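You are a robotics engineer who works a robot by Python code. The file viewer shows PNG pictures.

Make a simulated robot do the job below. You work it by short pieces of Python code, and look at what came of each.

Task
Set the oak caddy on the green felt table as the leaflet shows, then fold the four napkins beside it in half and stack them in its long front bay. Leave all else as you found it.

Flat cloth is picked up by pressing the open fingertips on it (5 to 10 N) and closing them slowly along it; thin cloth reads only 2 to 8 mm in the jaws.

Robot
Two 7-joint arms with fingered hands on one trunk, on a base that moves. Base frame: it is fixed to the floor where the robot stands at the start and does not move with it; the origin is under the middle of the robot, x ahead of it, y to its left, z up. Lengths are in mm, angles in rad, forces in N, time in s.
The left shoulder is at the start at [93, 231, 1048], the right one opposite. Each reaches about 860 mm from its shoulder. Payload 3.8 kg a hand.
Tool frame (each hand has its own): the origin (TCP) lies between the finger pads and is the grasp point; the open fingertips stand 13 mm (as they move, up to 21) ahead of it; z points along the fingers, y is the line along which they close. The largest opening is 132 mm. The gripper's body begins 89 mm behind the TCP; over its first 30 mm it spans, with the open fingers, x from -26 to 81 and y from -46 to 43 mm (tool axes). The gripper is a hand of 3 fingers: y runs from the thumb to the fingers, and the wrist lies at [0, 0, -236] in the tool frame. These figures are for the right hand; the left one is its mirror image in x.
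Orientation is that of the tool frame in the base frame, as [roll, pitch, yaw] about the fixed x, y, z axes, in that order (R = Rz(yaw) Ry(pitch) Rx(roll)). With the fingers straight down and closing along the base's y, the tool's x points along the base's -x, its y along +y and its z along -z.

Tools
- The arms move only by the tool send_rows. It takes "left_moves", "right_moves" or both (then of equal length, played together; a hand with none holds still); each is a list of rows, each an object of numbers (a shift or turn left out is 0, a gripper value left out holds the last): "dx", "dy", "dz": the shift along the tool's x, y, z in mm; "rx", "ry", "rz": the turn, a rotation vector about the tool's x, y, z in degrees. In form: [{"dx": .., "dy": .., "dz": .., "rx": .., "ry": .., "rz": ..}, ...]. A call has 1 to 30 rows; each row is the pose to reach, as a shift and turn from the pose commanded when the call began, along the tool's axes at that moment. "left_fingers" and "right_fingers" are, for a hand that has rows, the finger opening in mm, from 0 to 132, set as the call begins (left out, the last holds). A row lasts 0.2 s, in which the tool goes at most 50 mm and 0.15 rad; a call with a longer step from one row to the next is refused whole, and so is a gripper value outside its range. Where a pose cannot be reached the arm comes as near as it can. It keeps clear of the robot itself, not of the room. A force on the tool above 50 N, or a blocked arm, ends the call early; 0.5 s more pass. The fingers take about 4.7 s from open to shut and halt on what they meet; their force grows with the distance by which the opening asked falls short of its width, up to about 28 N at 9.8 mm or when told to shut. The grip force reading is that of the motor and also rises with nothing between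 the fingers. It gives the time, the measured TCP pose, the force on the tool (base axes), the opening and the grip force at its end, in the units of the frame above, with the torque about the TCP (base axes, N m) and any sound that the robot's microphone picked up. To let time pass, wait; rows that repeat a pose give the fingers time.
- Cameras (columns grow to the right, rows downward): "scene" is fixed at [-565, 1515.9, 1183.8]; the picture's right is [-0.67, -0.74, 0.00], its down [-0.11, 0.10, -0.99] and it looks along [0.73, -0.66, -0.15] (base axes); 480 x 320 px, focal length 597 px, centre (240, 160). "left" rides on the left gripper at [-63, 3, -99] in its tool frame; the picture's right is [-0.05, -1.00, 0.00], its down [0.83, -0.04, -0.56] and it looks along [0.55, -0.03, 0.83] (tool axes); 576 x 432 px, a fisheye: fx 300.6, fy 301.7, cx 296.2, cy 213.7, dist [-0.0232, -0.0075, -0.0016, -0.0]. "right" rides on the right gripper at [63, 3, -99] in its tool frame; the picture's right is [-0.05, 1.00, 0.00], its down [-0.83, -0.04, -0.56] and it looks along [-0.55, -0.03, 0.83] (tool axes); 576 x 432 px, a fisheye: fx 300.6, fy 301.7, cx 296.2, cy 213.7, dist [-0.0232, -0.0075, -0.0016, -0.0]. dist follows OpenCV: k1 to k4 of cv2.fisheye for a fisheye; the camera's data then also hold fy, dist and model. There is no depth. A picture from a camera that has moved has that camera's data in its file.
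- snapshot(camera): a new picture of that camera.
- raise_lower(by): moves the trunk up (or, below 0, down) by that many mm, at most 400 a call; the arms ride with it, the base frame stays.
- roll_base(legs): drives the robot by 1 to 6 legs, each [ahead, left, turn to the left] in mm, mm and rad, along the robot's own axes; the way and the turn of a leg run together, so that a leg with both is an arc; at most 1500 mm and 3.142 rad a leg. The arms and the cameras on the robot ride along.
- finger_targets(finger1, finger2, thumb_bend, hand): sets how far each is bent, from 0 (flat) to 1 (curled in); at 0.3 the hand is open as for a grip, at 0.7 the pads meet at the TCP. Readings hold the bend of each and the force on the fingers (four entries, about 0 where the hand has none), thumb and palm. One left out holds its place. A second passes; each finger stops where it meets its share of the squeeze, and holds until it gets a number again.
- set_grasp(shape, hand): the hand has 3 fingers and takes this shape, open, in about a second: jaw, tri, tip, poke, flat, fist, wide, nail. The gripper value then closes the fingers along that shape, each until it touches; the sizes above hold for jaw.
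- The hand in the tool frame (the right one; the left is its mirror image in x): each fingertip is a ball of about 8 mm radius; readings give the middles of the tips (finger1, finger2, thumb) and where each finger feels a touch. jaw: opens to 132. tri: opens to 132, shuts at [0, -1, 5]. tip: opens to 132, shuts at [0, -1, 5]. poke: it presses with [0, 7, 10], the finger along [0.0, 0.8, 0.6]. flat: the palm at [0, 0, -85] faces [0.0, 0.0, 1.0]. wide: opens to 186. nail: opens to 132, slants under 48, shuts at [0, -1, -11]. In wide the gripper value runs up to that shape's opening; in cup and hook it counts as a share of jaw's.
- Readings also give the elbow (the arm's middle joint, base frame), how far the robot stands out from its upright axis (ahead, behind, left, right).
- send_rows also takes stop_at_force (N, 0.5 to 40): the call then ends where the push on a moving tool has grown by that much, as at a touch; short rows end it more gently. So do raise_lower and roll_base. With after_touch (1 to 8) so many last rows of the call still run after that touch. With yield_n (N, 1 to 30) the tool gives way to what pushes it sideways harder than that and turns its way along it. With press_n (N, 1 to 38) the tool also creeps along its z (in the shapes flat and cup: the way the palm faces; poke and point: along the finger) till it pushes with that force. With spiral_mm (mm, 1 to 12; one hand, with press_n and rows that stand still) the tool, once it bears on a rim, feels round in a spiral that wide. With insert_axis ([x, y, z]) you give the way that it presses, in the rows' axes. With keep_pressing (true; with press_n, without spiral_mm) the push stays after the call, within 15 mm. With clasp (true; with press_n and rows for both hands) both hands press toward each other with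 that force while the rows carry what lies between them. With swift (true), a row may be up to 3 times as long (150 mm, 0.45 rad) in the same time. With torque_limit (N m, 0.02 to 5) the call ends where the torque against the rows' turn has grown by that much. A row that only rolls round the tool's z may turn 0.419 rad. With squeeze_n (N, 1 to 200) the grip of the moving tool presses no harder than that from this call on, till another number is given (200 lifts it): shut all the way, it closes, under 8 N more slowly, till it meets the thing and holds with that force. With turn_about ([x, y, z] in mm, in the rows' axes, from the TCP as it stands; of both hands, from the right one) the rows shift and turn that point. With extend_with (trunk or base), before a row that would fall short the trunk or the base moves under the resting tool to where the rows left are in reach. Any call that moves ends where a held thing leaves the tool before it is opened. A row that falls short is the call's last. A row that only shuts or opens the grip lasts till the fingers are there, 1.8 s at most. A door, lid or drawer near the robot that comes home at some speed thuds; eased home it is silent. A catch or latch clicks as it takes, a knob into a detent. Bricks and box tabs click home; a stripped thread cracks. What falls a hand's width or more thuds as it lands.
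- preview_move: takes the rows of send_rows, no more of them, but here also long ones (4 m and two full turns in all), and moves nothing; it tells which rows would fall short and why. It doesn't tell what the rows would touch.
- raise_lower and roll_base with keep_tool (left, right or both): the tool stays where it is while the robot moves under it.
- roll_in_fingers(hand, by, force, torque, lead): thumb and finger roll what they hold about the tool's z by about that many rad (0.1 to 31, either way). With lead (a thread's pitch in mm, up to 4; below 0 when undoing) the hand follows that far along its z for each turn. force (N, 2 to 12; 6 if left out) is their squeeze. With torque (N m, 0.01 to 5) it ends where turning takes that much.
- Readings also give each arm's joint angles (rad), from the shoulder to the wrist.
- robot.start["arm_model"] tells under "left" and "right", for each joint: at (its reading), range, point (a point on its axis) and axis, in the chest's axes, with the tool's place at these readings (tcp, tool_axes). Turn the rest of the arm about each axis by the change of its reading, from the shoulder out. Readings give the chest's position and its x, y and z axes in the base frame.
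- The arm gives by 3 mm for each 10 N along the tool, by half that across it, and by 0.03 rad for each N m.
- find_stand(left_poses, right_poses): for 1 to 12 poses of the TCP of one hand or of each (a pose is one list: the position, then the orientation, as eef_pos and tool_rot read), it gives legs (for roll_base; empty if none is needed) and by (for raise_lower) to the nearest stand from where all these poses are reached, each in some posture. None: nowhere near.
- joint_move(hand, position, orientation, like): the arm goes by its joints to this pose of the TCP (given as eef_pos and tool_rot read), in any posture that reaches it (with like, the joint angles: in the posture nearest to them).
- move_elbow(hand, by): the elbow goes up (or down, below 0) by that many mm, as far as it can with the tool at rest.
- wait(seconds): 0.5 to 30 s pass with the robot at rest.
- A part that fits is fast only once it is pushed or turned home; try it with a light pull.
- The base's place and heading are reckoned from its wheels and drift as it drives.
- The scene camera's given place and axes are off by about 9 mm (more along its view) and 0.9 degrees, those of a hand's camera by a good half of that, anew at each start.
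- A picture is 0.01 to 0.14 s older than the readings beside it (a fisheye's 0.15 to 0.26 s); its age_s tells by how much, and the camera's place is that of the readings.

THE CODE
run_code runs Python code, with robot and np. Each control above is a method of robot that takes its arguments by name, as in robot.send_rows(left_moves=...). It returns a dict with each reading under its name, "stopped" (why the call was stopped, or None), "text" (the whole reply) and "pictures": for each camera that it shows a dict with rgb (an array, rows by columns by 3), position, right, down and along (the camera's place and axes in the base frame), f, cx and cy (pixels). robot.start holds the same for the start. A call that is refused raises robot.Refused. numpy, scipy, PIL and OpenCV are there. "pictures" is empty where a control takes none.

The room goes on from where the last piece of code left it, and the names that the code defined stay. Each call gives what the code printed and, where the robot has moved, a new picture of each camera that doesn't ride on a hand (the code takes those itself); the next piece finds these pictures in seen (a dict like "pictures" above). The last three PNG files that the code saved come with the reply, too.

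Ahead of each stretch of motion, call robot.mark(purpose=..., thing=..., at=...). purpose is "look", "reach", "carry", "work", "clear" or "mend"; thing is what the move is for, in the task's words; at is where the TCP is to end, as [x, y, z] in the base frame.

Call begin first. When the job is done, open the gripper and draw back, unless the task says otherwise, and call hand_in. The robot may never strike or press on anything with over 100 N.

Request:
begin()

```text
The code runs in /workdir/runs/start0.
clock: 0.0
left_eef_pos: [399.5, 277.0, 1059.7]
left_tool_rot: [-3.138, -0.005, -3.135]
left_wrist_force: [0.0, 0.0, 0.0]
left_moment: [0.0, 0.0, 0.0]
left_width: 132.0
left_gripper_force: 0.0
left_shape: jaw
left_bend: [0.3, 0.3, 0.3]
left_finger forces: [0.0, 0.1, 0.0, 0.0, 0.1, 0.1]
left_fingertips: [[-12.1, 74.6, 4.3], [11.7, 73.9, 4.3], [0.1, -75.3, 5.0]]
left_joint angles: [2.737, 1.62, -1.55, 1.948, -0.96, 1.892, -0.59]
left_elbow: [224.0, 493.2, 1186.1]
right_eef_pos: [292.2, -89.1, 1071.2]
right_tool_rot: [3.135, -0.005, -3.138]
right_wrist_force: [0.0, 0.0, 0.0]
right_moment: [0.0, 0.0, 0.0]
right_width: 132.0
right_gripper_force: 0.0
right_shape: jaw
right_bend: [0.3, 0.3, 0.3]
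right_finger forces: [0.1, 0.0, 0.1, 0.0, 0.0, 0.0]
right_fingertips: [[12.0, 73.8, 4.8], [-11.9, 74.2, 5.2], [0.1, -74.7, 3.8]]
right_joint angles: [2.676, 1.14, -1.145, 2.114, 2.402, -1.744, 0.138]
right_elbow: [314.0, -380.0, 1232.9]
trunk travel left (down, up): [-330.0, 151.0]
robot x, y, heading: [-1.9, -0.2, -0.002]
stands out: [490.0, 280.0, 560.0, 450.0]
chest position: [50.3, 0.0, 1030.0]
chest axes: [[0.861, 0.0, -0.5087], [0.0, 1.0, 0.0], [0.5087, 0.0, 0.861]]
at 0 s; pictures: scene
```

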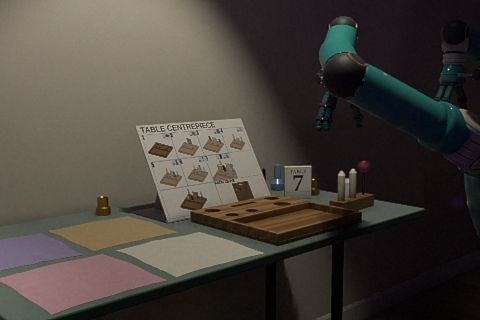

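```python
from PIL import Image
import cv2, json
print(robot.start.keys())
def save(p,name,scale=1):
    im=Image.fromarray(p['rgb'])
    if scale!=1: im=im.resize((int(im.width*scale),int(im.height*scale)),Image.LANCZOS)
    im.save(name)
P={}
for c in ['scene','left','right']:
    r=robot.snapshot(camera=c)
    P[c]=r['pictures'][c]
    print({k:v for k,v in P[c].items() if k!='rgb'})
save(P['scene'],'s.png',3);save(P['left'],'l.png',2);save(P['right'],'r.png',2)
print(robot.start['arm_model'])
```

```text
dict_keys(['stopped', 'text', 'clock', 'left_eef_pos', 'left_tool_rot', 'left_wrist_force', 'left_moment', 'left_width', 'left_gripper_force', 'left_shape', 'left_bend', 'left_finger forces', 'left_fingertips', 'left_joint angles', 'left_elbow', 'right_eef_pos', 'right_tool_rot', 'right_wrist_force', 'right_moment', 'right_width', 'right_gripper_force', 'right_shape', 'right_bend', 'right_finger forces', 'right_fingertips', 'right_joint angles', 'right_elbow', 'trunk travel left (down, up)', 'robot x, y, heading', 'stands out', 'chest position', 'chest axes', 'pictures', 'arm_model'])
{'position': array([-565. , 1515.9, 1183.8]), 'right': array([-0.6694, -0.7429,  0.    ]), 'down': array([-0.1122,  0.1011, -0.9885]), 'along': array([ 0.7344, -0.6617, -0.151 ]), 'f': 597.1, 'cx': 240.0, 'cy': 160.0, 'age_s': 0.1}
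{'position': array([ 462.7,  280.4, 1158.4]), 'right': array([ 0.0606, -0.9982,  0.0026]), 'down': array([-0.8272, -0.0488,  0.5598]), 'along': array([-0.5586, -0.0362, -0.8287]), 'f': 300.6, 'cx': 296.2, 'cy': 213.7, 'fy': 301.7, 'dist': array([-0.0232, -0.0075, -0.0016, -0.    ]), 'model': 'fisheye', 'age_s': 0.225}
{'position': array([ 230.6,  -86.1, 1170.7]), 'right': array([0.0469, 0.9989, 0.0071]), 'down': array([ 0.8333, -0.043 ,  0.5512]), 'along': array([ 0.5509, -0.0199, -0.8343]), 'f': 300.6, 'cx': 296.2, 'cy': 213.7, 'fy': 301.7, 'dist': array([-0.0232, -0.0075, -0.0016, -0.    ]), 'model': 'fisheye', 'age_s': 0.23}
{'left': {'at': [2.73668, 1.61914, -1.5495, 1.94849, -0.96045, 1.89211, -0.58922], 'range': [[-1.15192, 2.96706], [-0.40143, 2.56563], [-2.56563, 2.56563], [0.03491, 2.51327], [-2.86234, 2.86234], [-2.00713, 2.00713], [-3.00197, 3.00197]], 'point': [[20.0, 173.9, 0.0], [28.0, 231.3, 37.4], [37.5, 314.3, 86.2], [70.4, 492.9, 223.4], [105.6, 436.4, 297.6], [166.3, 277.7, 407.5], [194.1, 277.5, 360.0]], 'axis': [[0.0, -0.9553, -0.2955], [-0.9192, -0.1164, 0.3763], [-0.0981, -0.8576, -0.5049], [0.9271, 0.1057, -0.3597], [-0.3002, 0.7841, -0.5432], [0.7154, 0.5617, 0.4155], [-0.5038, 0.0027, 0.8638]], 'slides': [False, False, False, False, False, False, False], 'tcp': [285.4, 277.0, 203.3], 'tool_axes': [[-0.8638, -0.0073, -0.5038], [-0.005, 1.0, -0.006], [0.5038, -0.0027, -0.8638]]}, 'right': {'at': [2.67542, 1.13918, -1.14529, 2.11412, 2.40227, -1.74323, 0.13771], 'range': [[-1.15192, 2.96706], [-0.40143, 2.56563], [-2.56563, 2.56563], [0.03491, 2.51327], [-2.86234, 2.86234], [-2.00713, 2.00713], [-3.00197, 3.00197]], 'point': [[20.0, -173.9, 0.0], [29.2, -231.5, 36.9], [58.2, -283.2, 113.3], [124.1, -379.7, 308.6], [110.7, -288.0, 345.5], [68.2, -90.9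, 362.6], [95.9, -90.5, 315.1]], 'axis': [[0.0, -0.9553, 0.2955], [0.8933, -0.1328, -0.4294], [0.3003, -0.5345, 0.79], [-0.9517, -0.2236, 0.2105], [-0.2101, 0.974, 0.0844], [0.8541, 0.1409, 0.5006], [0.5047, 0.0074, -0.8633]], 'slides': [False, False, False, False, False, False, False], 'tcp': [187.5, -89.1, 158.5], 'tool_axes': [[-0.8633, -0.0037, -0.5047], [-0.007, 1.0, 0.0045], [0.5047, 0.0074, -0.8633]]}}
at 0 s; pictures: s.png, l.png, r.png
```

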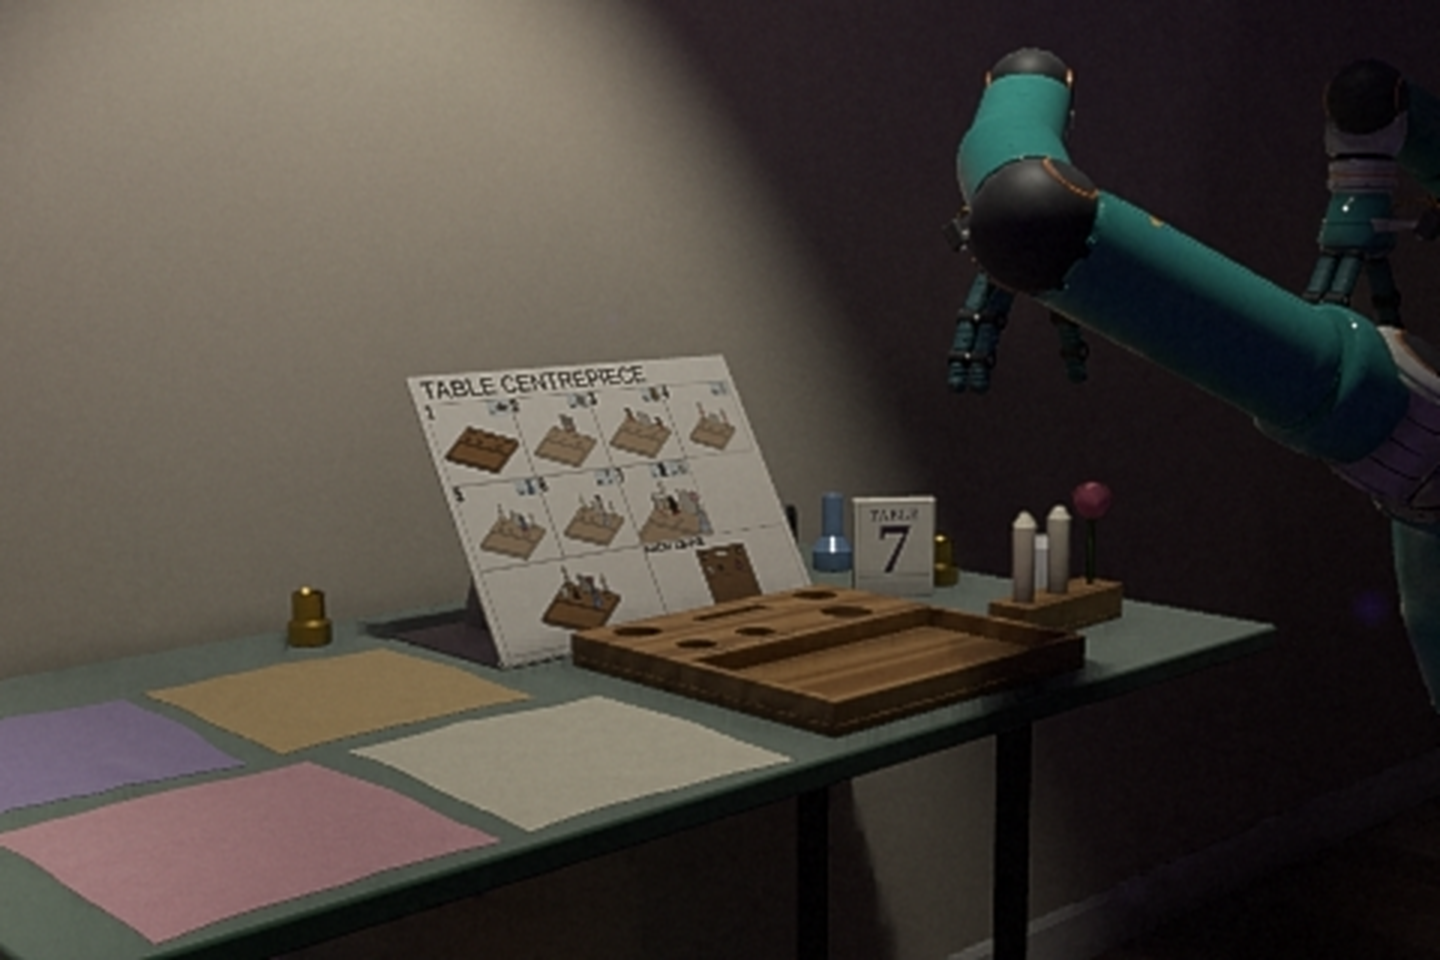

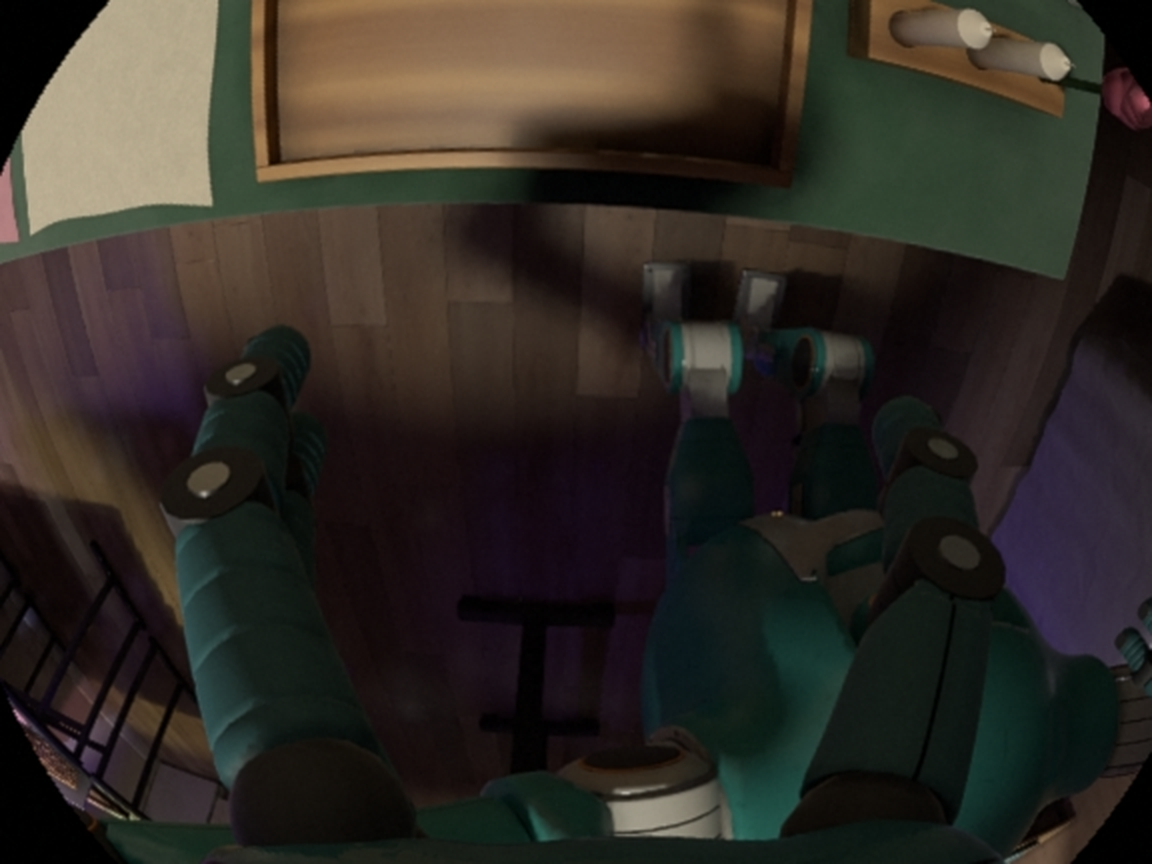

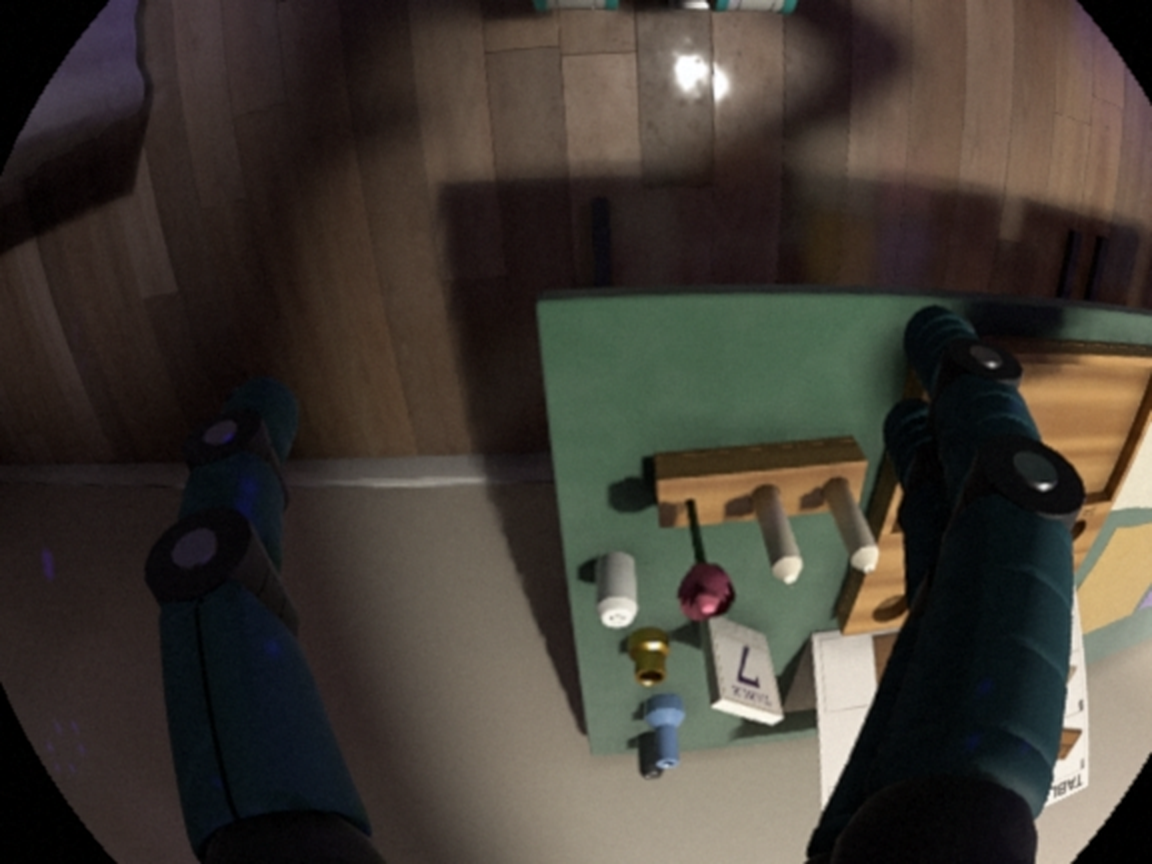

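```python
from scipy.spatial.transform import Rotation as Rot
np.set_printoptions(precision=2,suppress=True,linewidth=160)
def ray(p,u,v):
    if p.get('model')=='fisheye':
        K=np.array([[p['f'],0,p['cx']],[0,p['fy'],p['cy']],[0,0,1.]])
        x=(u-p['cx'])/p['f'];y=(v-p['cy'])/p['fy']
        td=np.hypot(x,y); k=p['dist']; t=td
        for _ in range(20):
            t=td/(1+k[0]*t**2+k[1]*t**4+k[2]*t**6+k[3]*t**8)
        s=np.sin(t)/max(td,1e-9)
        d=np.array([x*s,y*s,np.cos(t)])
    else:
        d=np.array([(u-p['cx'])/p['f'],(v-p['cy'])/p['f'],1.]);d/=np.linalg.norm(d)
    w=d[0]*np.array(p['right'])+d[1]*np.array(p['down'])+d[2]*np.array(p['along'])
    return np.array(p['position'],float),w/np.linalg.norm(w)
def proj(p,X):
    X=np.asarray(X,float)-np.array(p['position'])
    x=X@np.array(p['right']);y=X@np.array(p['down']);z=X@np.array(p['along'])
    if p.get('model')=='fisheye':
        r=np.hypot(x,y);t=np.arctan2(r,z);k=p['dist']
        td=t*(1+k[0]*t**2+k[1]*t**4+k[2]*t**6+k[3]*t**8)
        s=td/np.maximum(r,1e-9)
        return np.stack([p['cx']+p['f']*x*s,p['cy']+p['fy']*y*s],-1)
    return np.stack([p['cx']+p['f']*x/z,p['cy']+p['f']*y/z],-1)
def onz(p,u,v,z):
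    o,d=ray(p,u,v);return o+d*(z-o[2])/d[2]
def tri(*obs):
    A=np.zeros((3,3));b=np.zeros(3);R=[]
    for p,u,v in obs:
        o,d=ray(p,u,v);M=np.eye(3)-np.outer(d,d);A+=M;b+=M@o;R.append((o,M))
    X=np.linalg.solve(A,b)
    return X,[round(float(np.linalg.norm(M@(X-o))),1) for o,M in R]
S0,L0,R0=P['scene'],P['left'],P['right']
print('table corner',tri((S0,1275/3,627/3),(R0,538/2,299/2),(L0,1063/2,278/2)))
print('table corner',tri((R0,538/2,299/2),(L0,1063/2,278/2)))
print('caddy FL top',tri((S0,835/3,702/3),(L0,258/2,181/2)))
print('caddy FR top',tri((S0,1084/3,636/3),(L0,790/2,184/2)))
print('candle1 top',tri((S0,1023/3,513/3),(R0,866/2,566/2),(L0,986/2,30/2)))
print('candle2 top',tri((S0,1058/3,506/3),(R0,789/2,577/2),(L0,1068/2,64/2)))
print('rose',tri((S0,1092/3,499/3),(R0,706/2,591/2),(L0,1130/2,98/2)))
print('vase top',tri((S0,833/3,495/3),(R0,667/2,765/2)))
print('holder top',tri((S0,943/3,537/3),(R0,650/2,677/2)))
print('salt top',tri((S0,1041/3,535/3),(R0,618/2,614/2)))
print('pepper top',tri((S0,791/3,506/3),(R0,652/2,773/2)))
print('card TL',tri((S0,853/3,499/3),(R0,778/2,723/2)))
print('card TR',tri((S0,935/3,497/3),(R0,712/2,706/2)))
print('leaflet TL',tri((S0,407/3,378/3),(R0,1088/2,785/2)))
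print('napkin FR',tri((S0,793/3,760/3),(L0,213/2,206/2)))
def crop(p,box,name,scale=4,gamma=1):
    a=p['rgb']
    if gamma!=1: a=(255*(a/255.)**gamma).astype(np.uint8)
    im=Image.fromarray(a).crop(box);im=im.resize((int(im.width*scale),int(im.height*scale)),Image.BICUBIC);im.save(name)
ims=[robot.snapshot(camera='scene')['pictures']['scene']['rgb'].astype(float) for i in range(8)]
Sa=dict(S0);Sa['rgb']=np.mean(ims,0).astype(np.uint8)
crop(Sa,(130,110,290,230),'a.png',8,0.8)
crop(R0,(260,200,480,410),'b.png',5,0.8)
```

```text
table corner (array([ 387.25, -128.92,  761.05]), [12.7, 1.3, 12.2])
table corner (array([ 381.31, -128.15,  775.  ]), [1.0, 1.0])
caddy FL top (array([405.09, 507.99, 788.19]), [7.3, 7.3])
caddy FR top (array([414.79, 159.39, 789.6 ]), [11.5, 11.5])
candle1 top (array([538.08, 100.47, 889.82]), [13.7, 8.1, 14.7])
candle2 top (array([541.37,  39.94, 890.41]), [13.9, 7.1, 14.3])
rose (array([544.41, -20.24, 892.12]), [14.4, 8.6, 14.1])
vase top (array([945.57, -25.69, 844.46]), [8.8, 8.8])
holder top (array([788.52, -49.  , 808.14]), [5.9, 5.9])
salt top (array([668.1 , -80.84, 818.75]), [1.0, 1.0])
pepper top (array([1032.69,  -39.89,  817.91]), [8.2, 8.2])
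card TL (array([806.57,  85.08, 868.88]), [9.2, 9.2])
card TR (array([754.1 ,   7.04, 867.96]), [8.3, 8.3])
leaflet TL (array([ 941.81,  573.24, 1031.99]), [14.5, 14.5])
napkin FR (array([385.16, 573.06, 757.72]), [8.4, 8.4])
at 0 s; pictures: a.png, b.png
```

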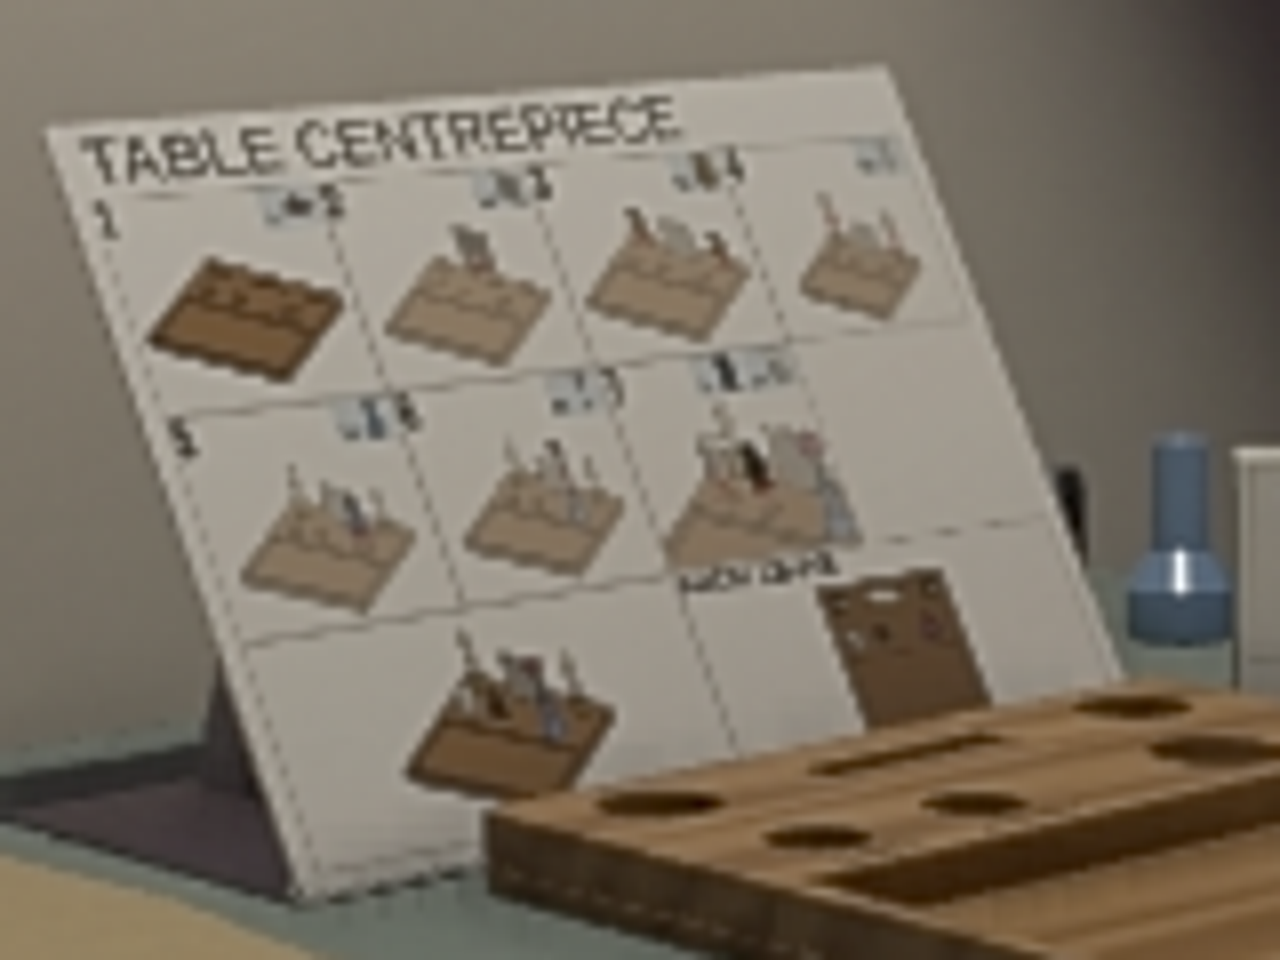

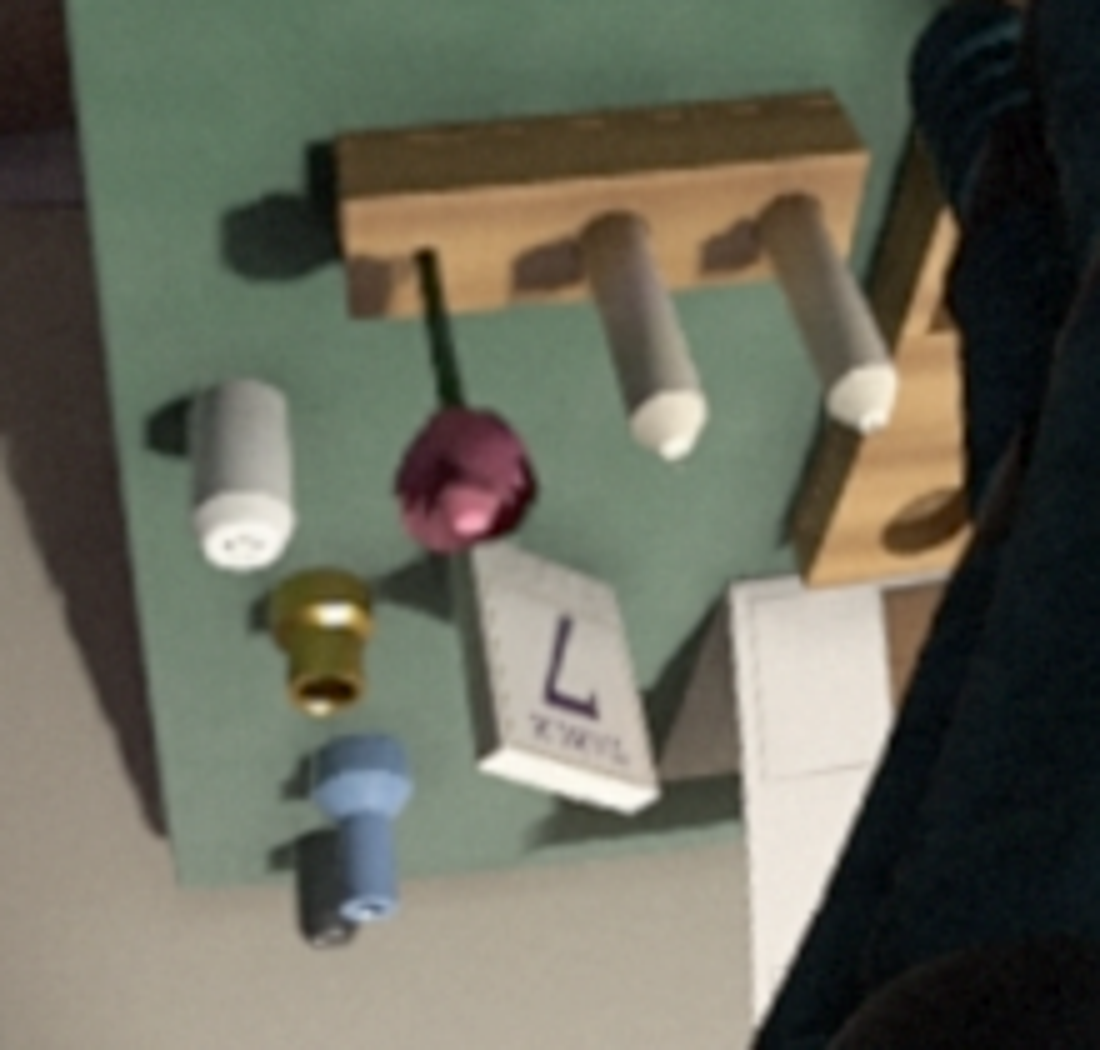

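```python
from scipy.optimize import least_squares
def adj(p,x):
    q=dict(p);R=Rot.from_rotvec(x[3:6]).as_matrix()
    q['position']=np.array(p['position'])+x[:3]
    for k in ['right','down','along']: q[k]=R@np.array(p[k])
    return q
obs={'tc':[('S',1275/3,627/3),('R',538/2,299/2),('L',1063/2,278/2)],
'cFL':[('S',835/3,702/3),('L',258/2,181/2)],
'cFR':[('S',1084/3,636/3),('L',790/2,184/2)],
'c1':[('S',1023/3,513/3),('R',866/2,566/2),('L',986/2,30/2)],
'c2':[('S',1058/3,506/3),('R',789/2,577/2),('L',1068/2,64/2)],
'rose':[('S',1092/3,499/3),('R',706/2,591/2),('L',1130/2,98/2)],
'vase':[('S',833/3,495/3),('R',667/2,765/2)],
'hold':[('S',943/3,537/3),('R',650/2,677/2)],
'salt':[('S',1041/3,535/3),('R',618/2,620/2)],
'pep':[('S',789/3,506/3),('R',652/2,773/2)],
'cTL':[('S',853/3,499/3),('R',782/2,716/2)],
'cTR':[('S',935/3,497/3),('R',712/2,706/2)],
'lTL':[('S',407/3,378/3),('R',1088/2,785/2)],
'nFR':[('S',793/3,760/3),('L',213/2,206/2)],
'nFL':[('S',531/3,830/3),('L',30/2,235/2)],
'cBR':[('S',815/3,585/3),('R',842/2,634/2)],
}
C={'S':S0,'L':L0,'R':R0}
names=list(obs)
X0=np.array([tri(*[(C[c],u,v) for c,u,v in obs[n]])[0] for n in names])
def res(x):
    c={k:adj(C[k],x[6*i:6*i+6]) for i,k in enumerate('SLR')}
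    X=x[18:].reshape(-1,3);r=[]
    for n,Xi in zip(names,X):
        for k,u,v in obs[n]: r+=list((proj(c[k],Xi)-[u,v])/0.8)
    for i,(a,b) in enumerate([(6,0.010),(4,0.007),(4,0.007)]):
        r+=list(x[6*i:6*i+3]/a)+list(x[6*i+3:6*i+6]/b)
    return np.array(r)
sol=least_squares(res,np.r_[np.zeros(18),X0.ravel()],loss='soft_l1')
x=sol.x;print(x[:18].reshape(3,6)*[1,1,1,57,57,57])
for n,Xi in zip(names,x[18:].reshape(-1,3)):print(n,Xi)
S1=adj(S0,x[:6]);L1=adj(L0,x[6:12]);R1=adj(R0,x[12:18])
zt=x[18+2]
for n,uv in {'holderL base':(310,641),'white FR':(793,760),'white FL':(531,830),'white BL':(350,752),'white BR':(598,697),'pink FR':(500,841),'pink FL':(156,943),'pink BR':(309,762),'tan FR':(533,696),'tan FL':(280,753),'tan BL':(146,694),'tan BR':(384,649),'purple FR':(245,764),'purple BR':(130,701),'leaflet BL':(503,667),'caddy BL':(574,665),'caddy FL':(835,735)}.items():
    print(n,onz(S1,uv[0]/3,uv[1]/3,zt))
for n,uv in {'hole BL':(638,631),'hole s1':(697,643),'hole s2':(757,631),'slot':(731,612),'hole BR':(815,594),'hole vase':(848,611),'bay BL':(695,660),'bay BR':(930,606)}.items():
    print(n,onz(S1,uv[0]/3,uv[1]/3,zt+30))
```

```text
[[-0.83 -2.04  2.78 -0.3  -0.36 -0.56]
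 [ 2.99  1.45  2.34 -0.02  0.01 -0.21]
 [-2.36 -0.51 -5.06 -0.44  0.07  0.34]]
tc [ 379.59 -131.51  771.31]
cFL [405.71 496.1  803.21]
cFR [409.95 156.05 802.54]
c1 [528.61  94.92 897.98]
c2 [531.64  35.38 899.21]
rose [534.49 -23.2  902.11]
vase [909.75 -26.1  861.65]
hold [756.66 -49.75 827.15]
salt [641.4  -81.63 840.27]
pep [996.68 -39.   835.07]
cTL [772.94  83.09 880.5 ]
cTR [725.07   3.66 884.58]
lTL [ 921.18  561.26 1036.9 ]
nFR [386.41 559.87 771.97]
nFL [393.55 809.23 773.31]
cBR [750.53 165.19 799.78]
holderL base [1001.34  631.23  771.31]
white FR [390.08 558.47 771.31]
white FL [397.45 805.96 771.31]
white BL [642.64 801.21 771.31]
white BR [639.19 553.04 771.31]
pink FR [393.79 834.71 771.31]
pink FL [ 387.44 1083.74  771.31]
pink BR [641.04 838.58 771.31]
tan FR [680.79 593.21 771.31]
tan FL [677.75 843.3  771.31]
tan BL [919.33 842.03 771.31]
tan BR [921.91 595.08 771.31]
purple FR [669.99 877.65 771.31]
purple BR [906.49 862.74 771.31]
leaflet BL [783.99 551.4  771.31]
caddy BL [744.73 497.47 771.31]
caddy FL [415.51 484.74 771.31]
hole BL [713.17 444.7  801.31]
hole s1 [638.64 436.15 801.31]
hole s2 [636.47 361.53 801.31]
slot [714.53 322.67 801.31]
hole BR [718.87 198.76 801.31]
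hole vase [638.65 233.56 801.31]
bay BL [591.56 480.71 801.31]
bay BR [598.58 155.41 801.31]
at 0 s; pictures: none, as the robot has not moved
```

```python
def ony(p,u,v,y):
    o,d=ray(p,u,v);return o+d*(y-o[1])/d[1]
for uv in [(1395,530),(1397,600),(1415,660),(1438,705)]:
    print(uv,[ony(S1,uv[0]/3,uv[1]/3,y) for y in (100,0,-100)])
print('foot',onz(L1,665/2,262/2,20),onz(L1,765/2,272/2,20))
print('table leg foot',onz(R1,600/2,198/2,20),onz(R1,1072/2,232/2,20))
print('table back right',onz(R1,590/2,754/2,771))
def eul(R): return list(Rot.from_matrix(R).as_euler('xyz'))
def frame(z,y):
    z=np.array(z,float);z/=np.linalg.norm(z);y=np.array(y,float);y-=z*(y@z);y/=np.linalg.norm(y)
    return np.stack([np.cross(y,z),y,z],1)
def tilt(pitch,yaw=0,flip=False):
    # pitch: degrees from straight down toward heading yaw ; flip: fingers on the right side
    a=np.radians(pitch);b=np.radians(yaw)
    z=[np.sin(a)*np.cos(b),np.sin(a)*np.sin(b),-np.cos(a)]
    y=np.array([-np.sin(b),np.cos(b),0])*(-1 if flip else 1)
    return frame(z,y)
for nm,pos in [('pepper',[997,-39,820]),('vase',[910,-26,840]),('holder',[757,-50,815]),('holeBL',[713,445,840])]:
  for pt in (0,30,45,60):
    for fl in (False,True):
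        try:
            r=robot.find_stand(right_poses=[list(pos)+eul(tilt(pt,0,fl))])
            print(nm,pt,fl,r['text'][:200].replace('\n',' | '))
        except Exception as e: print(nm,pt,fl,e)
```

```text
(1395, 530) [array([139.21, 100.  , 931.21]), array([189.08,   0.  , 913.15]), array([ 238.95, -100.  ,  895.09])]
(1397, 600) [array([134.14, 100.  , 872.32]), array([183.65,   0.  , 850.1 ]), array([ 233.16, -100.  ,  827.87])]
(1415, 660) [array([115.65, 100.  , 824.13]), array([163.85,   0.  , 798.49]), array([ 212.05, -100.  ,  772.86])]
(1438, 705) [array([ 93.82, 100.  , 789.89]), array([140.48,   0.  , 761.83]), array([ 187.13, -100.  ,  733.78])]
foot [ 98.77 112.91  20.  ] [ 97.45 -96.45  20.  ]
table leg foot [462.4  -82.36  20.  ] [ 455.13 1089.72   20.  ]
table back right [1060.3  -124.41  771.  ]
pepper 0 False legs: [[225.0, 75.0, 0.0], [0.0, 0.0, 1.047]] | by: 0.0
pepper 0 True legs: [[225.0, 75.0, 0.0], [0.0, 0.0, 1.047]] | by: 0.0
pepper 30 False legs: [[225.0, 150.0, 0.0], [0.0, 0.0, 0.262]] | by: 0.0
pepper 30 True legs: [[225.0, 150.0, 0.0], [0.0, 0.0, 0.262]] | by: 0.0
pepper 45 False legs: [[225.0, 75.0, 0.0], [0.0, 0.0, 0.262]] | by: 0.0
pepper 45 True legs: [[225.0, 75.0, 0.0], [0.0, 0.0, 0.262]] | by: 0.0
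pepper 60 False legs: [[225.0, 75.0, 0.0]] | by: 0.0
pepper 60 True legs: [[225.0, 75.0, 0.0]] | by: 0.0
vase 0 False legs: [[225.0, 75.0, 0.0], [0.0, 0.0, 0.524]] | by: 0.0
vase 0 True legs: [[225.0, 75.0, 0.0], [0.0, 0.0, 0.524]] | by: 0.0
vase 30 False legs: [[225.0, 75.0, 0.0]] | by: 0.0
vase 30 True legs: [[225.0, 75.0, 0.0]] | by: 0.0
vase 45 False legs: [[225.0, 75.0, 0.0]] | by: 0.0
vase 45 True legs: [[225.0, 75.0, 0.0]] | by: 0.0
vase 60 False legs: [[150.0, 75.0, 0.0]] | by: 0.0
vase 60 True legs: [[150.0, 75.0, 0.0]] | by: 0.0
holder 0 False legs: [[225.0, 75.0, 0.0]] | by: 0.0
holder 0 True legs: [[225.0, 75.0, 0.0]] | by: 0.0
holder 30 False legs: [[75.0, 75.0, 0.0]] | by: 0.0
holder 30 True legs: [[75.0, 75.0, 0.0]] | by: 0.0
holder 45 False legs: [[75.0, 0.0, 0.0]] | by: 0.0
holder 45 True legs: [[75.0, 0.0, 0.0]] | by: 0.0
holder 60 False legs: [] | by: -100.0
holder 60 True legs: [] | by: -100.0
holeBL 0 False legs: [[225.0, 375.0, 0.0]] | by: 0.0
holeBL 0 True legs: [[225.0, 375.0, 0.0]] | by: 0.0
holeBL 30 False legs: [[225.0, 300.0, 0.0]] | by: 0.0
holeBL 30 True legs: [[225.0, 300.0, 0.0]] | by: 0.0
holeBL 45 False legs: [[150.0, 300.0, 0.0]] | by: 0.0
holeBL 45 True legs: [[150.0, 300.0, 0.0]] | by: 0.0
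holeBL 60 False legs: [[225.0, 225.0, 0.0]] | by: 0.0
holeBL 60 True legs: [[225.0, 225.0, 0.0]] | by: 0.0
at 0 s; pictures: scene
```

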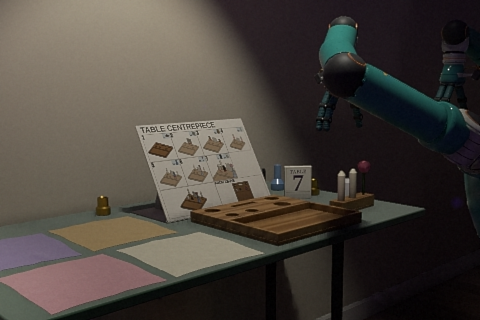

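```python
AM=robot.start['arm_model']
def fk_chest(hand,q):
    m=AM[hand];T=np.eye(4);pts=[]
    for i in range(7):
        a=np.array(m['axis'][i]);a/=np.linalg.norm(a);p=np.array(m['point'][i])
        pts.append((T@np.r_[p,1])[:3])
        R=Rot.from_rotvec(a*(q[i]-m['at'][i])).as_matrix()
        M=np.eye(4);M[:3,:3]=R;M[:3,3]=p-R@p
        T=T@M
    return (T@np.r_[m['tcp'],1])[:3],T[:3,:3]@np.array(m['tool_axes']).T,np.array(pts)
CH0=(np.array(robot.start['chest position']),np.array(robot.start['chest axes']).T)
def fk(hand,q,ch):
    p,R,pts=fk_chest(hand,q);return ch[0]+ch[1]@p,ch[1]@R,ch[0]+pts@ch[1].T
for h in ['left','right']:
    p,R,pts=fk(h,robot.start[h+'_joint angles'],CH0);print(p,eul(R));print(pts)
def ik(hand,p,R,ch,q0,w=0.5):
    lo,hi=np.array(AM[hand]['range']).T
    q0=np.clip(q0,lo+0.051,hi-0.051)
    def f(q):
        a,B,_=fk(hand,q,ch)
        return np.r_[a-p,300*Rot.from_matrix(B@R.T).as_rotvec(),w*(q-q0)]
    s=least_squares(f,q0,bounds=(lo+0.05,hi-0.05),max_nfev=60)
    return s.x,np.linalg.norm(s.fun[:6])
def chest_at(x,y,h=0):
    Rz=Rot.from_euler('z',h).as_matrix()
    return (Rz@CH0[0]+[x,y,0],Rz@CH0[1])
ch=chest_at(210,215)
for hand,nm,pos,R in [('right','card',[749,43,860],tilt(0,59)),('right','slot',[714,323,870],tilt(0,90)),('right','holder',[757,-50,815],tilt(0,0)),('right','holeBR',[719,199,822],tilt(0,30)),
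  ('right','candle2',[532,35,875],tilt(0,0)),('right','candle2 in',[719,199,930],tilt(0,30)),('right','vase',[910,-26,845],tilt(20,0)),('right','vasehole',[638,233,860],tilt(20,20)),('right','rose',[534,-23,900],tilt(0,0)),
  ('right','pepper',[997,-39,825],tilt(35,0)),('right','s2',[637,361,835],tilt(35,15)),('right','salt',[641,-82,825],tilt(0,0)),('right','s1',[638,436,835],tilt(0,20)),
  ('left','holderL',[1001,631,815],tilt(50,-10)),('left','holderL',[1001,631,815],tilt(45,0)),('left','holeBL',[713,445,822],tilt(50,-30)),('left','candle1',[529,95,875],tilt(0,-60)),('left','candle in',[713,445,930],tilt(0,-60)),('left','look',[640,420,1000],tilt(70,-10))]:
    q,e=ik(hand,np.array(pos),R,ch,np.array(robot.start[hand+'_joint angles']))
    pts=fk(hand,q,ch)[2]
    print(hand,nm,round(e,1),q,'elbow',pts[3].round(),'wd',np.linalg.norm(pts[5]-pts[1]).round())
crop(Sa,(380,0,480,320),'a.png',3,0.5)
```

```text
[ 399.43  277.2  1059.91] [np.float64(-3.137922595195901), np.float64(-0.00592015169396265), np.float64(-3.134024389977996)]
[[  67.52  173.9  1019.83]
 [  93.43  231.3  1047.96]
 [ 126.37  314.34 1085.11]
 [ 224.35  493.06 1186.43]
 [ 292.47  436.67 1232.46]
 [ 400.82  278.14 1296.31]
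 [ 400.58  277.88 1241.28]]
[ 292.5   -89.35 1071.39] [np.float64(3.1340810740435687), np.float64(-0.003439195822694696), np.float64(-3.1386476645964807)]
[[  67.52 -173.9  1019.83]
 [  94.21 -231.5  1046.93]
 [ 157.98 -283.26 1097.97]
 [ 313.92 -379.92 1232.66]
 [ 321.17 -288.25 1271.32]
 [ 293.33  -91.17 1307.81]
 [ 293.08  -90.76 1252.82]]
right card 0.0 [ 2.16  1.17 -1.44  1.72  1.78 -1.52 -1.58] elbow [ 570. -196. 1105.] wd 450.0
right slot 0.0 [ 2.33  0.42 -1.45  1.27  1.82 -1.53 -1.8 ] elbow [ 618.   40. 1110.] wd 535.0
right holder 0.0 [ 2.09  1.34 -1.55  1.72  1.75 -1.4  -0.76] elbow [ 533. -243. 1097.] wd 451.0
right holeBR 0.0 [ 2.22  0.78 -1.52  1.64  1.76 -1.42 -0.77] elbow [ 620.  -80. 1097.] wd 466.0
right candle2 11.5 [ 1.58  1.16 -0.54  2.46  1.87 -1.96  0.11] elbow [ 545. -237.  995.] wd 263.0
right candle2 in 0.0 [ 2.36  0.8  -1.41  1.56  1.89 -1.61 -0.81] elbow [ 608.  -78. 1145.] wd 482.0
right vase 0.0 [ 2.15  1.12 -1.6   1.34  1.59 -1.17 -0.85] elbow [ 578. -186. 1098.] wd 522.0
right vasehole 0.0 [ 2.32  0.82 -1.47  2.17  1.44 -1.36 -0.02] elbow [ 610.  -86. 1133.] wd 341.0
right rose 5.1 [ 1.41  1.38 -0.28  2.46  1.97 -1.96 -0.1 ] elbow [ 485. -291. 1015.] wd 263.0
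right pepper 0.0 [ 2.09  1.02 -1.67  1.14  1.44 -0.85 -0.85] elbow [ 595. -163. 1074.] wd 554.0
right s2 0.0 [ 2.42  0.36 -1.61  1.95  1.16 -1.38  0.38] elbow [ 607.   64. 1131.] wd 397.0
right salt 0.0 [ 2.1   1.68 -1.56  2.18  1.74 -1.38 -0.63] elbow [ 445. -302. 1113.] wd 340.0
right s1 0.0 [ 2.42  0.09 -1.54  1.08  1.9  -1.43 -0.45] elbow [ 580.  144. 1104.] wd 562.0
left holderL 0.0 [ 1.84  1.31 -1.56  1.09 -1.31  0.41 -1.6 ] elbow [ 534.  681. 1044.] wd 561.0
left holderL 0.0 [ 1.98  1.27 -1.74  1.1  -1.56  0.51 -1.14] elbow [ 548.  664. 1064.] wd 559.0
left holeBL 0.0 [ 2.    1.83 -1.82  2.44 -2.6   0.51 -0.38] elbow [ 397.  753. 1104.] wd 270.0
left candle1 0.0 [ 2.51  0.43 -1.48  1.84 -1.21  1.35 -0.72] elbow [ 598.  381. 1167.] wd 422.0
left candle in 0.0 [ 2.39  1.38 -1.58  1.83 -1.21  1.57 -1.68] elbow [ 514.  668. 1155.] wd 425.0
left look 88.2 [-0.59  2.    1.57  2.46 -2.08  1.08 -0.27] elbow [ 379.  741. 1137.] wd 263.0
at 0 s; pictures: a.png
```

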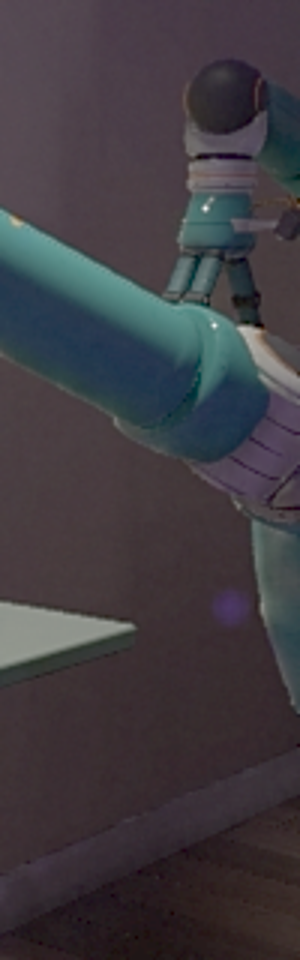

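```python
from scipy.spatial.transform import Slerp
ST=dict(robot.start)
def upd(r):
    for k,v in r.items():
        if k not in('pictures',): ST[k]=v
    return r
def pose(h): return np.array(ST[h+'_eef_pos'],float),Rot.from_euler('xyz',ST[h+'_tool_rot']).as_matrix()
def chest(): return (np.array(ST['chest position']),np.array(ST['chest axes']).T)
def show(r=None,hs=('left','right')):
    r=r or ST
    print('t',r.get('clock'),'stopped:',r.get('stopped'))
    for h in hs:
        print(' ',h,np.array(ST[h+'_eef_pos']),np.array(ST[h+'_tool_rot']).round(3).tolist(),'F',ST[h+'_wrist_force'],'M',ST[h+'_moment'],'w',ST[h+'_width'],'gf',ST[h+'_gripper_force'],'q',np.array(ST[h+'_joint angles']))
    for l in r['text'].split('\n'):
        if not (l.startswith('left_') or l.startswith('right_') or l.startswith('clock') or l.startswith('chest axes') or l.startswith('stands') or l.startswith('trunk travel')): print('  |',l)
def dense(wps,blend=40):
    # wps: list of (p,R); polyline with rounded corners, orientation slerped per leg
    Pn=np.array([w[0] for w in wps],float);n=len(wps)-1
    sl=Slerp(np.arange(n+1),Rot.from_matrix(np.array([w[1] for w in wps])))
    s=np.linspace(0,n,200*n+1)
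    X=np.stack([np.interp(s,np.arange(n+1),Pn[:,k]) for k in range(3)],1)
    bl=blend if hasattr(blend,'__len__') else [blend]*(n-1)
    for i in range(1,n):
        la=np.linalg.norm(Pn[i]-Pn[i-1]);lb=np.linalg.norm(Pn[i+1]-Pn[i])
        if la<1e-3 or lb<1e-3 or bl[i-1]<=0: continue
        fa=min(0.5,bl[i-1]/la);fb=min(0.5,bl[i-1]/lb)
        A=Pn[i]+(Pn[i-1]-Pn[i])*fa;B=Pn[i]+(Pn[i+1]-Pn[i])*fb
        m=(s>i-fa)&(s<i+fb);t=np.where(s[m]<i,0.5*(s[m]-(i-fa))/fa,0.5+0.5*(s[m]-i)/fb)[:,None]
        X[m]=(1-t)**2*A+2*t*(1-t)*Pn[i]+t**2*B
    return X,sl(s)
def cost(X,Rs,v,w):
    d=np.linalg.norm(np.diff(X,axis=0),axis=1)/v
    a=(Rs[1:]*Rs[:-1].inv()).magnitude()/w
    return np.r_[0,np.cumsum(np.maximum(np.maximum(d,a),1e-9))]
def profile(N,acc=2,dec=3):
    k=np.arange(N);vv=np.minimum(1,np.minimum((k+1)/(acc+1),(N-k)/(dec+1)))
    return np.cumsum(vv)
def nrows(c,acc=2,dec=3):
    N=1
    while profile(N,acc,dec)[-1]<c: N+=1
    return N
def sample(X,Rs,c,N,acc=2,dec=3):
    pr=profile(N,acc,dec);pr=pr/pr[-1]*c[-1]
    idx=np.interp(pr,c,np.arange(len(c)))
    Pp=np.stack([np.interp(idx,np.arange(len(c)),X[:,k]) for k in range(3)],1)
    Rr=Slerp(np.arange(len(c)),Rs)(idx).as_matrix()
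    return list(zip(Pp,Rr))
def torows(h,seq,start=None):
    p0,R0_=start or pose(h);rows=[]
    for p,R in seq:
        d=R0_.T@(p-p0);r=np.degrees(Rot.from_matrix(R0_.T@R).as_rotvec())
        rows.append(dict(dx=float(d[0]),dy=float(d[1]),dz=float(d[2]),rx=float(r[0]),ry=float(r[1]),rz=float(r[2])))
    return rows
def plan(left=None,right=None,v=45,w=0.135,blend=40,acc=2,dec=3,N=None):
    D={}
    for h,wp in (('left',left),('right',right)):
        if wp is None: continue
        X,Rs=dense([pose(h)]+[(np.array(p,float),R) for p,R in wp],blend[h] if isinstance(blend,dict) else blend);D[h]=(X,Rs,cost(X,Rs,v,w))
    N=max([nrows(d[2][-1],acc,dec) for d in D.values()]+[N or 0])
    return {h:sample(*d,N,acc,dec) for h,d in D.items()}
def check(pl,start=0,end=30):
    r=robot.preview_move(**{h+'_moves':torows(h,s[start:end]) for h,s in pl.items()});print('rows',len(list(pl.values())[0]),'preview:',r['text'][:900]);return r
def run(pl,quiet=False,**kw):
    N=len(list(pl.values())[0]);assert N<=30,N
    r=upd(robot.send_rows(**{h+'_moves':torows(h,s) for h,s in pl.items()},**kw))
    if not quiet: show(r,list(pl))
    return r
PICS={}
def snap(c,name=None,scale=2,fn=None,gamma=1):
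    r=robot.snapshot(camera=c);p=r['pictures'][c]
    if c!='scene':
        p['tool']=pose(c);p['tips']=np.array(ST[c+'_fingertips']);p['hand']=c
    if name: PICS[name]=p
    if fn!='': crop(p,(0,0,p['rgb'].shape[1],p['rgb'].shape[0]),fn or (c+'.png'),scale,gamma)
    return p
robot.mark(purpose='reach',thing='table number card (drive up to the table)',at=[492,111,1071])
r=upd(robot.roll_base(legs=[[200,200,0]]));show(r)
snap('left','L1');snap('right','R1')
```

```text
t 2.5 stopped: None
  left [ 600.1  478.6 1060.3] [-3.14, -0.005, -3.137] F [-0.2, -0.2, 0.2] M [0.03, -0.03, -0.01] w 132.0 gf 0.0 q [ 2.74  1.62 -1.55  1.95 -0.96  1.89 -0.59]
  right [ 492.6  112.5 1071.2] [3.133, -0.004, -3.139] F [-0.1, -0.5, 0.2] M [0.07, -0.01, 0.01] w 132.0 gf 0.1 q [ 2.68  1.14 -1.15  2.11  2.4  -1.74  0.14]
  | robot x, y, heading: [202.2, 204.4, -0.005]
  | chest position: [250.7, 202.2, 1030.0]
at 2 s; pictures: scene, left.png, right.png
```

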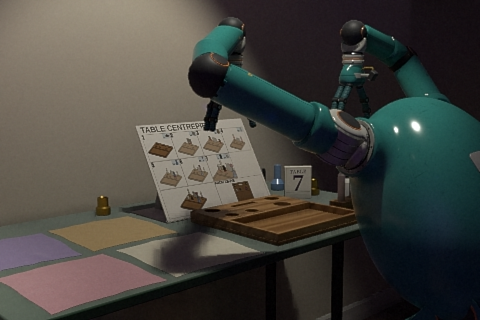

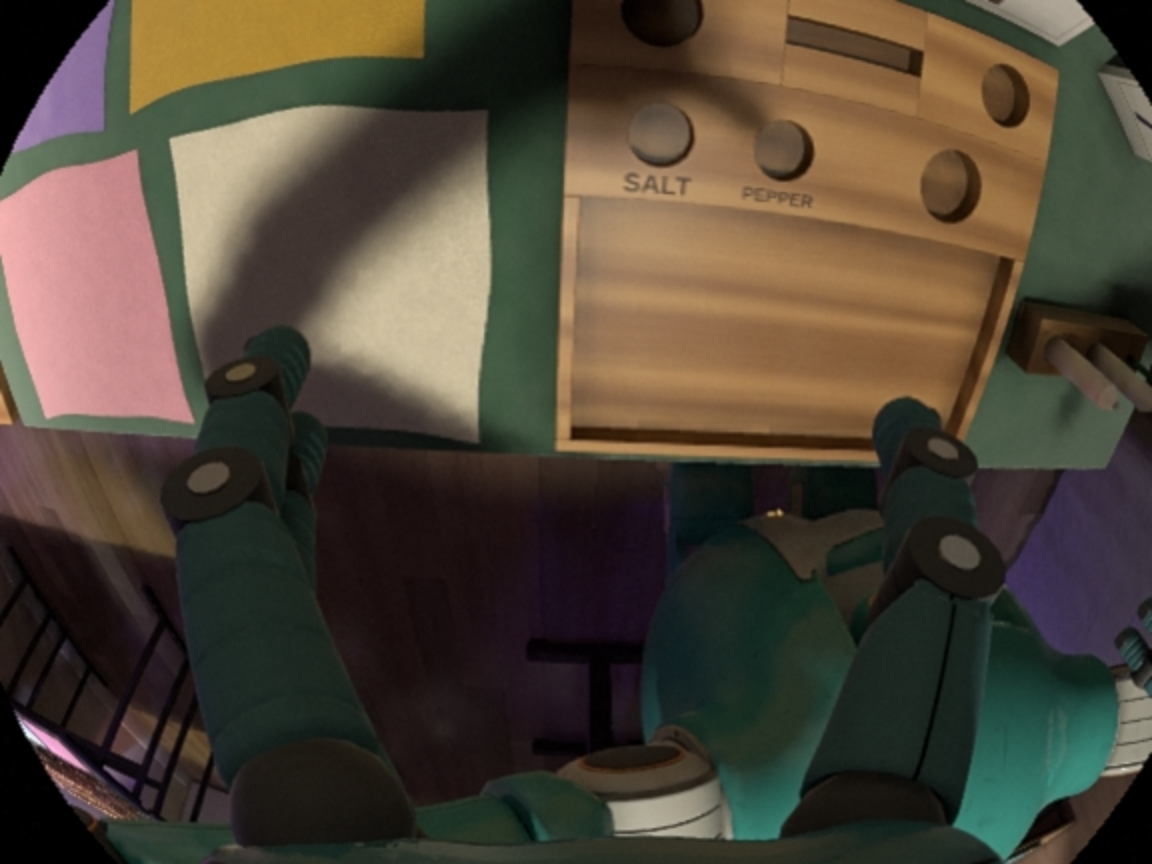

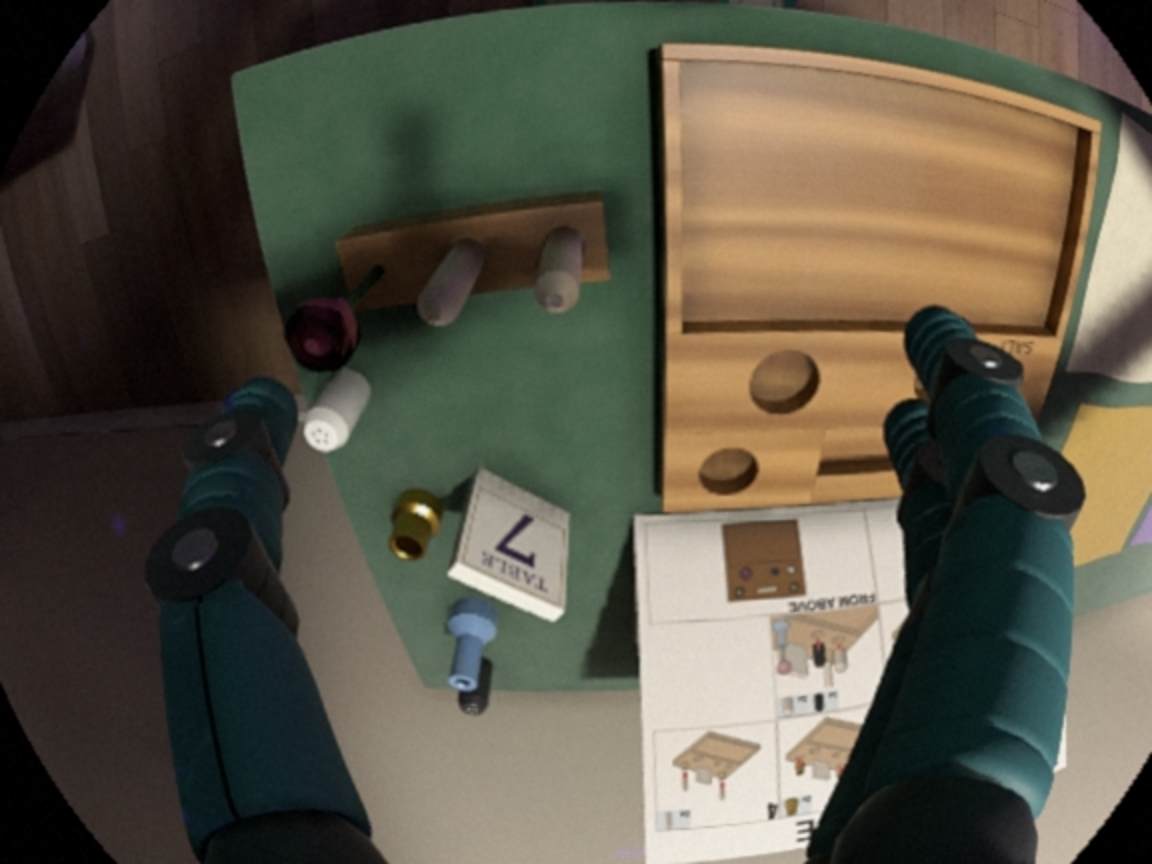

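```python
pl=plan(right=[([665,215,1000],tilt(0,35))])
check(pl)
robot.mark(purpose='look',thing='leaflet',at=[665,215,1000])
run(pl)
p=snap('right','R2')
```

```text
rows 8 preview: every row is in reach
right fingertips at the last pose, as now bent (base frame): [[613.0, 269.0, 995.0], [633.0, 283.0, 995.0], [708.0, 154.0, 996.0]]
t 4.6 stopped: None
  right [665.6 216.3 999.1] [-3.136, 0.002, -2.533] F [-0.3, 0.0, 0.0] M [0.0, -0.05, 0.01] w 132.0 gf 0.0 q [ 2.43  0.73 -1.25  1.56  1.95 -1.77 -0.76]
  | right joints allow a turn about the tool's z of: [4.014, -2.269]
  | robot x, y, heading: [202.6, 204.8, -0.005]
  | chest position: [251.3, 203.3, 1030.3]
at 5 s; pictures: scene, right.png
```

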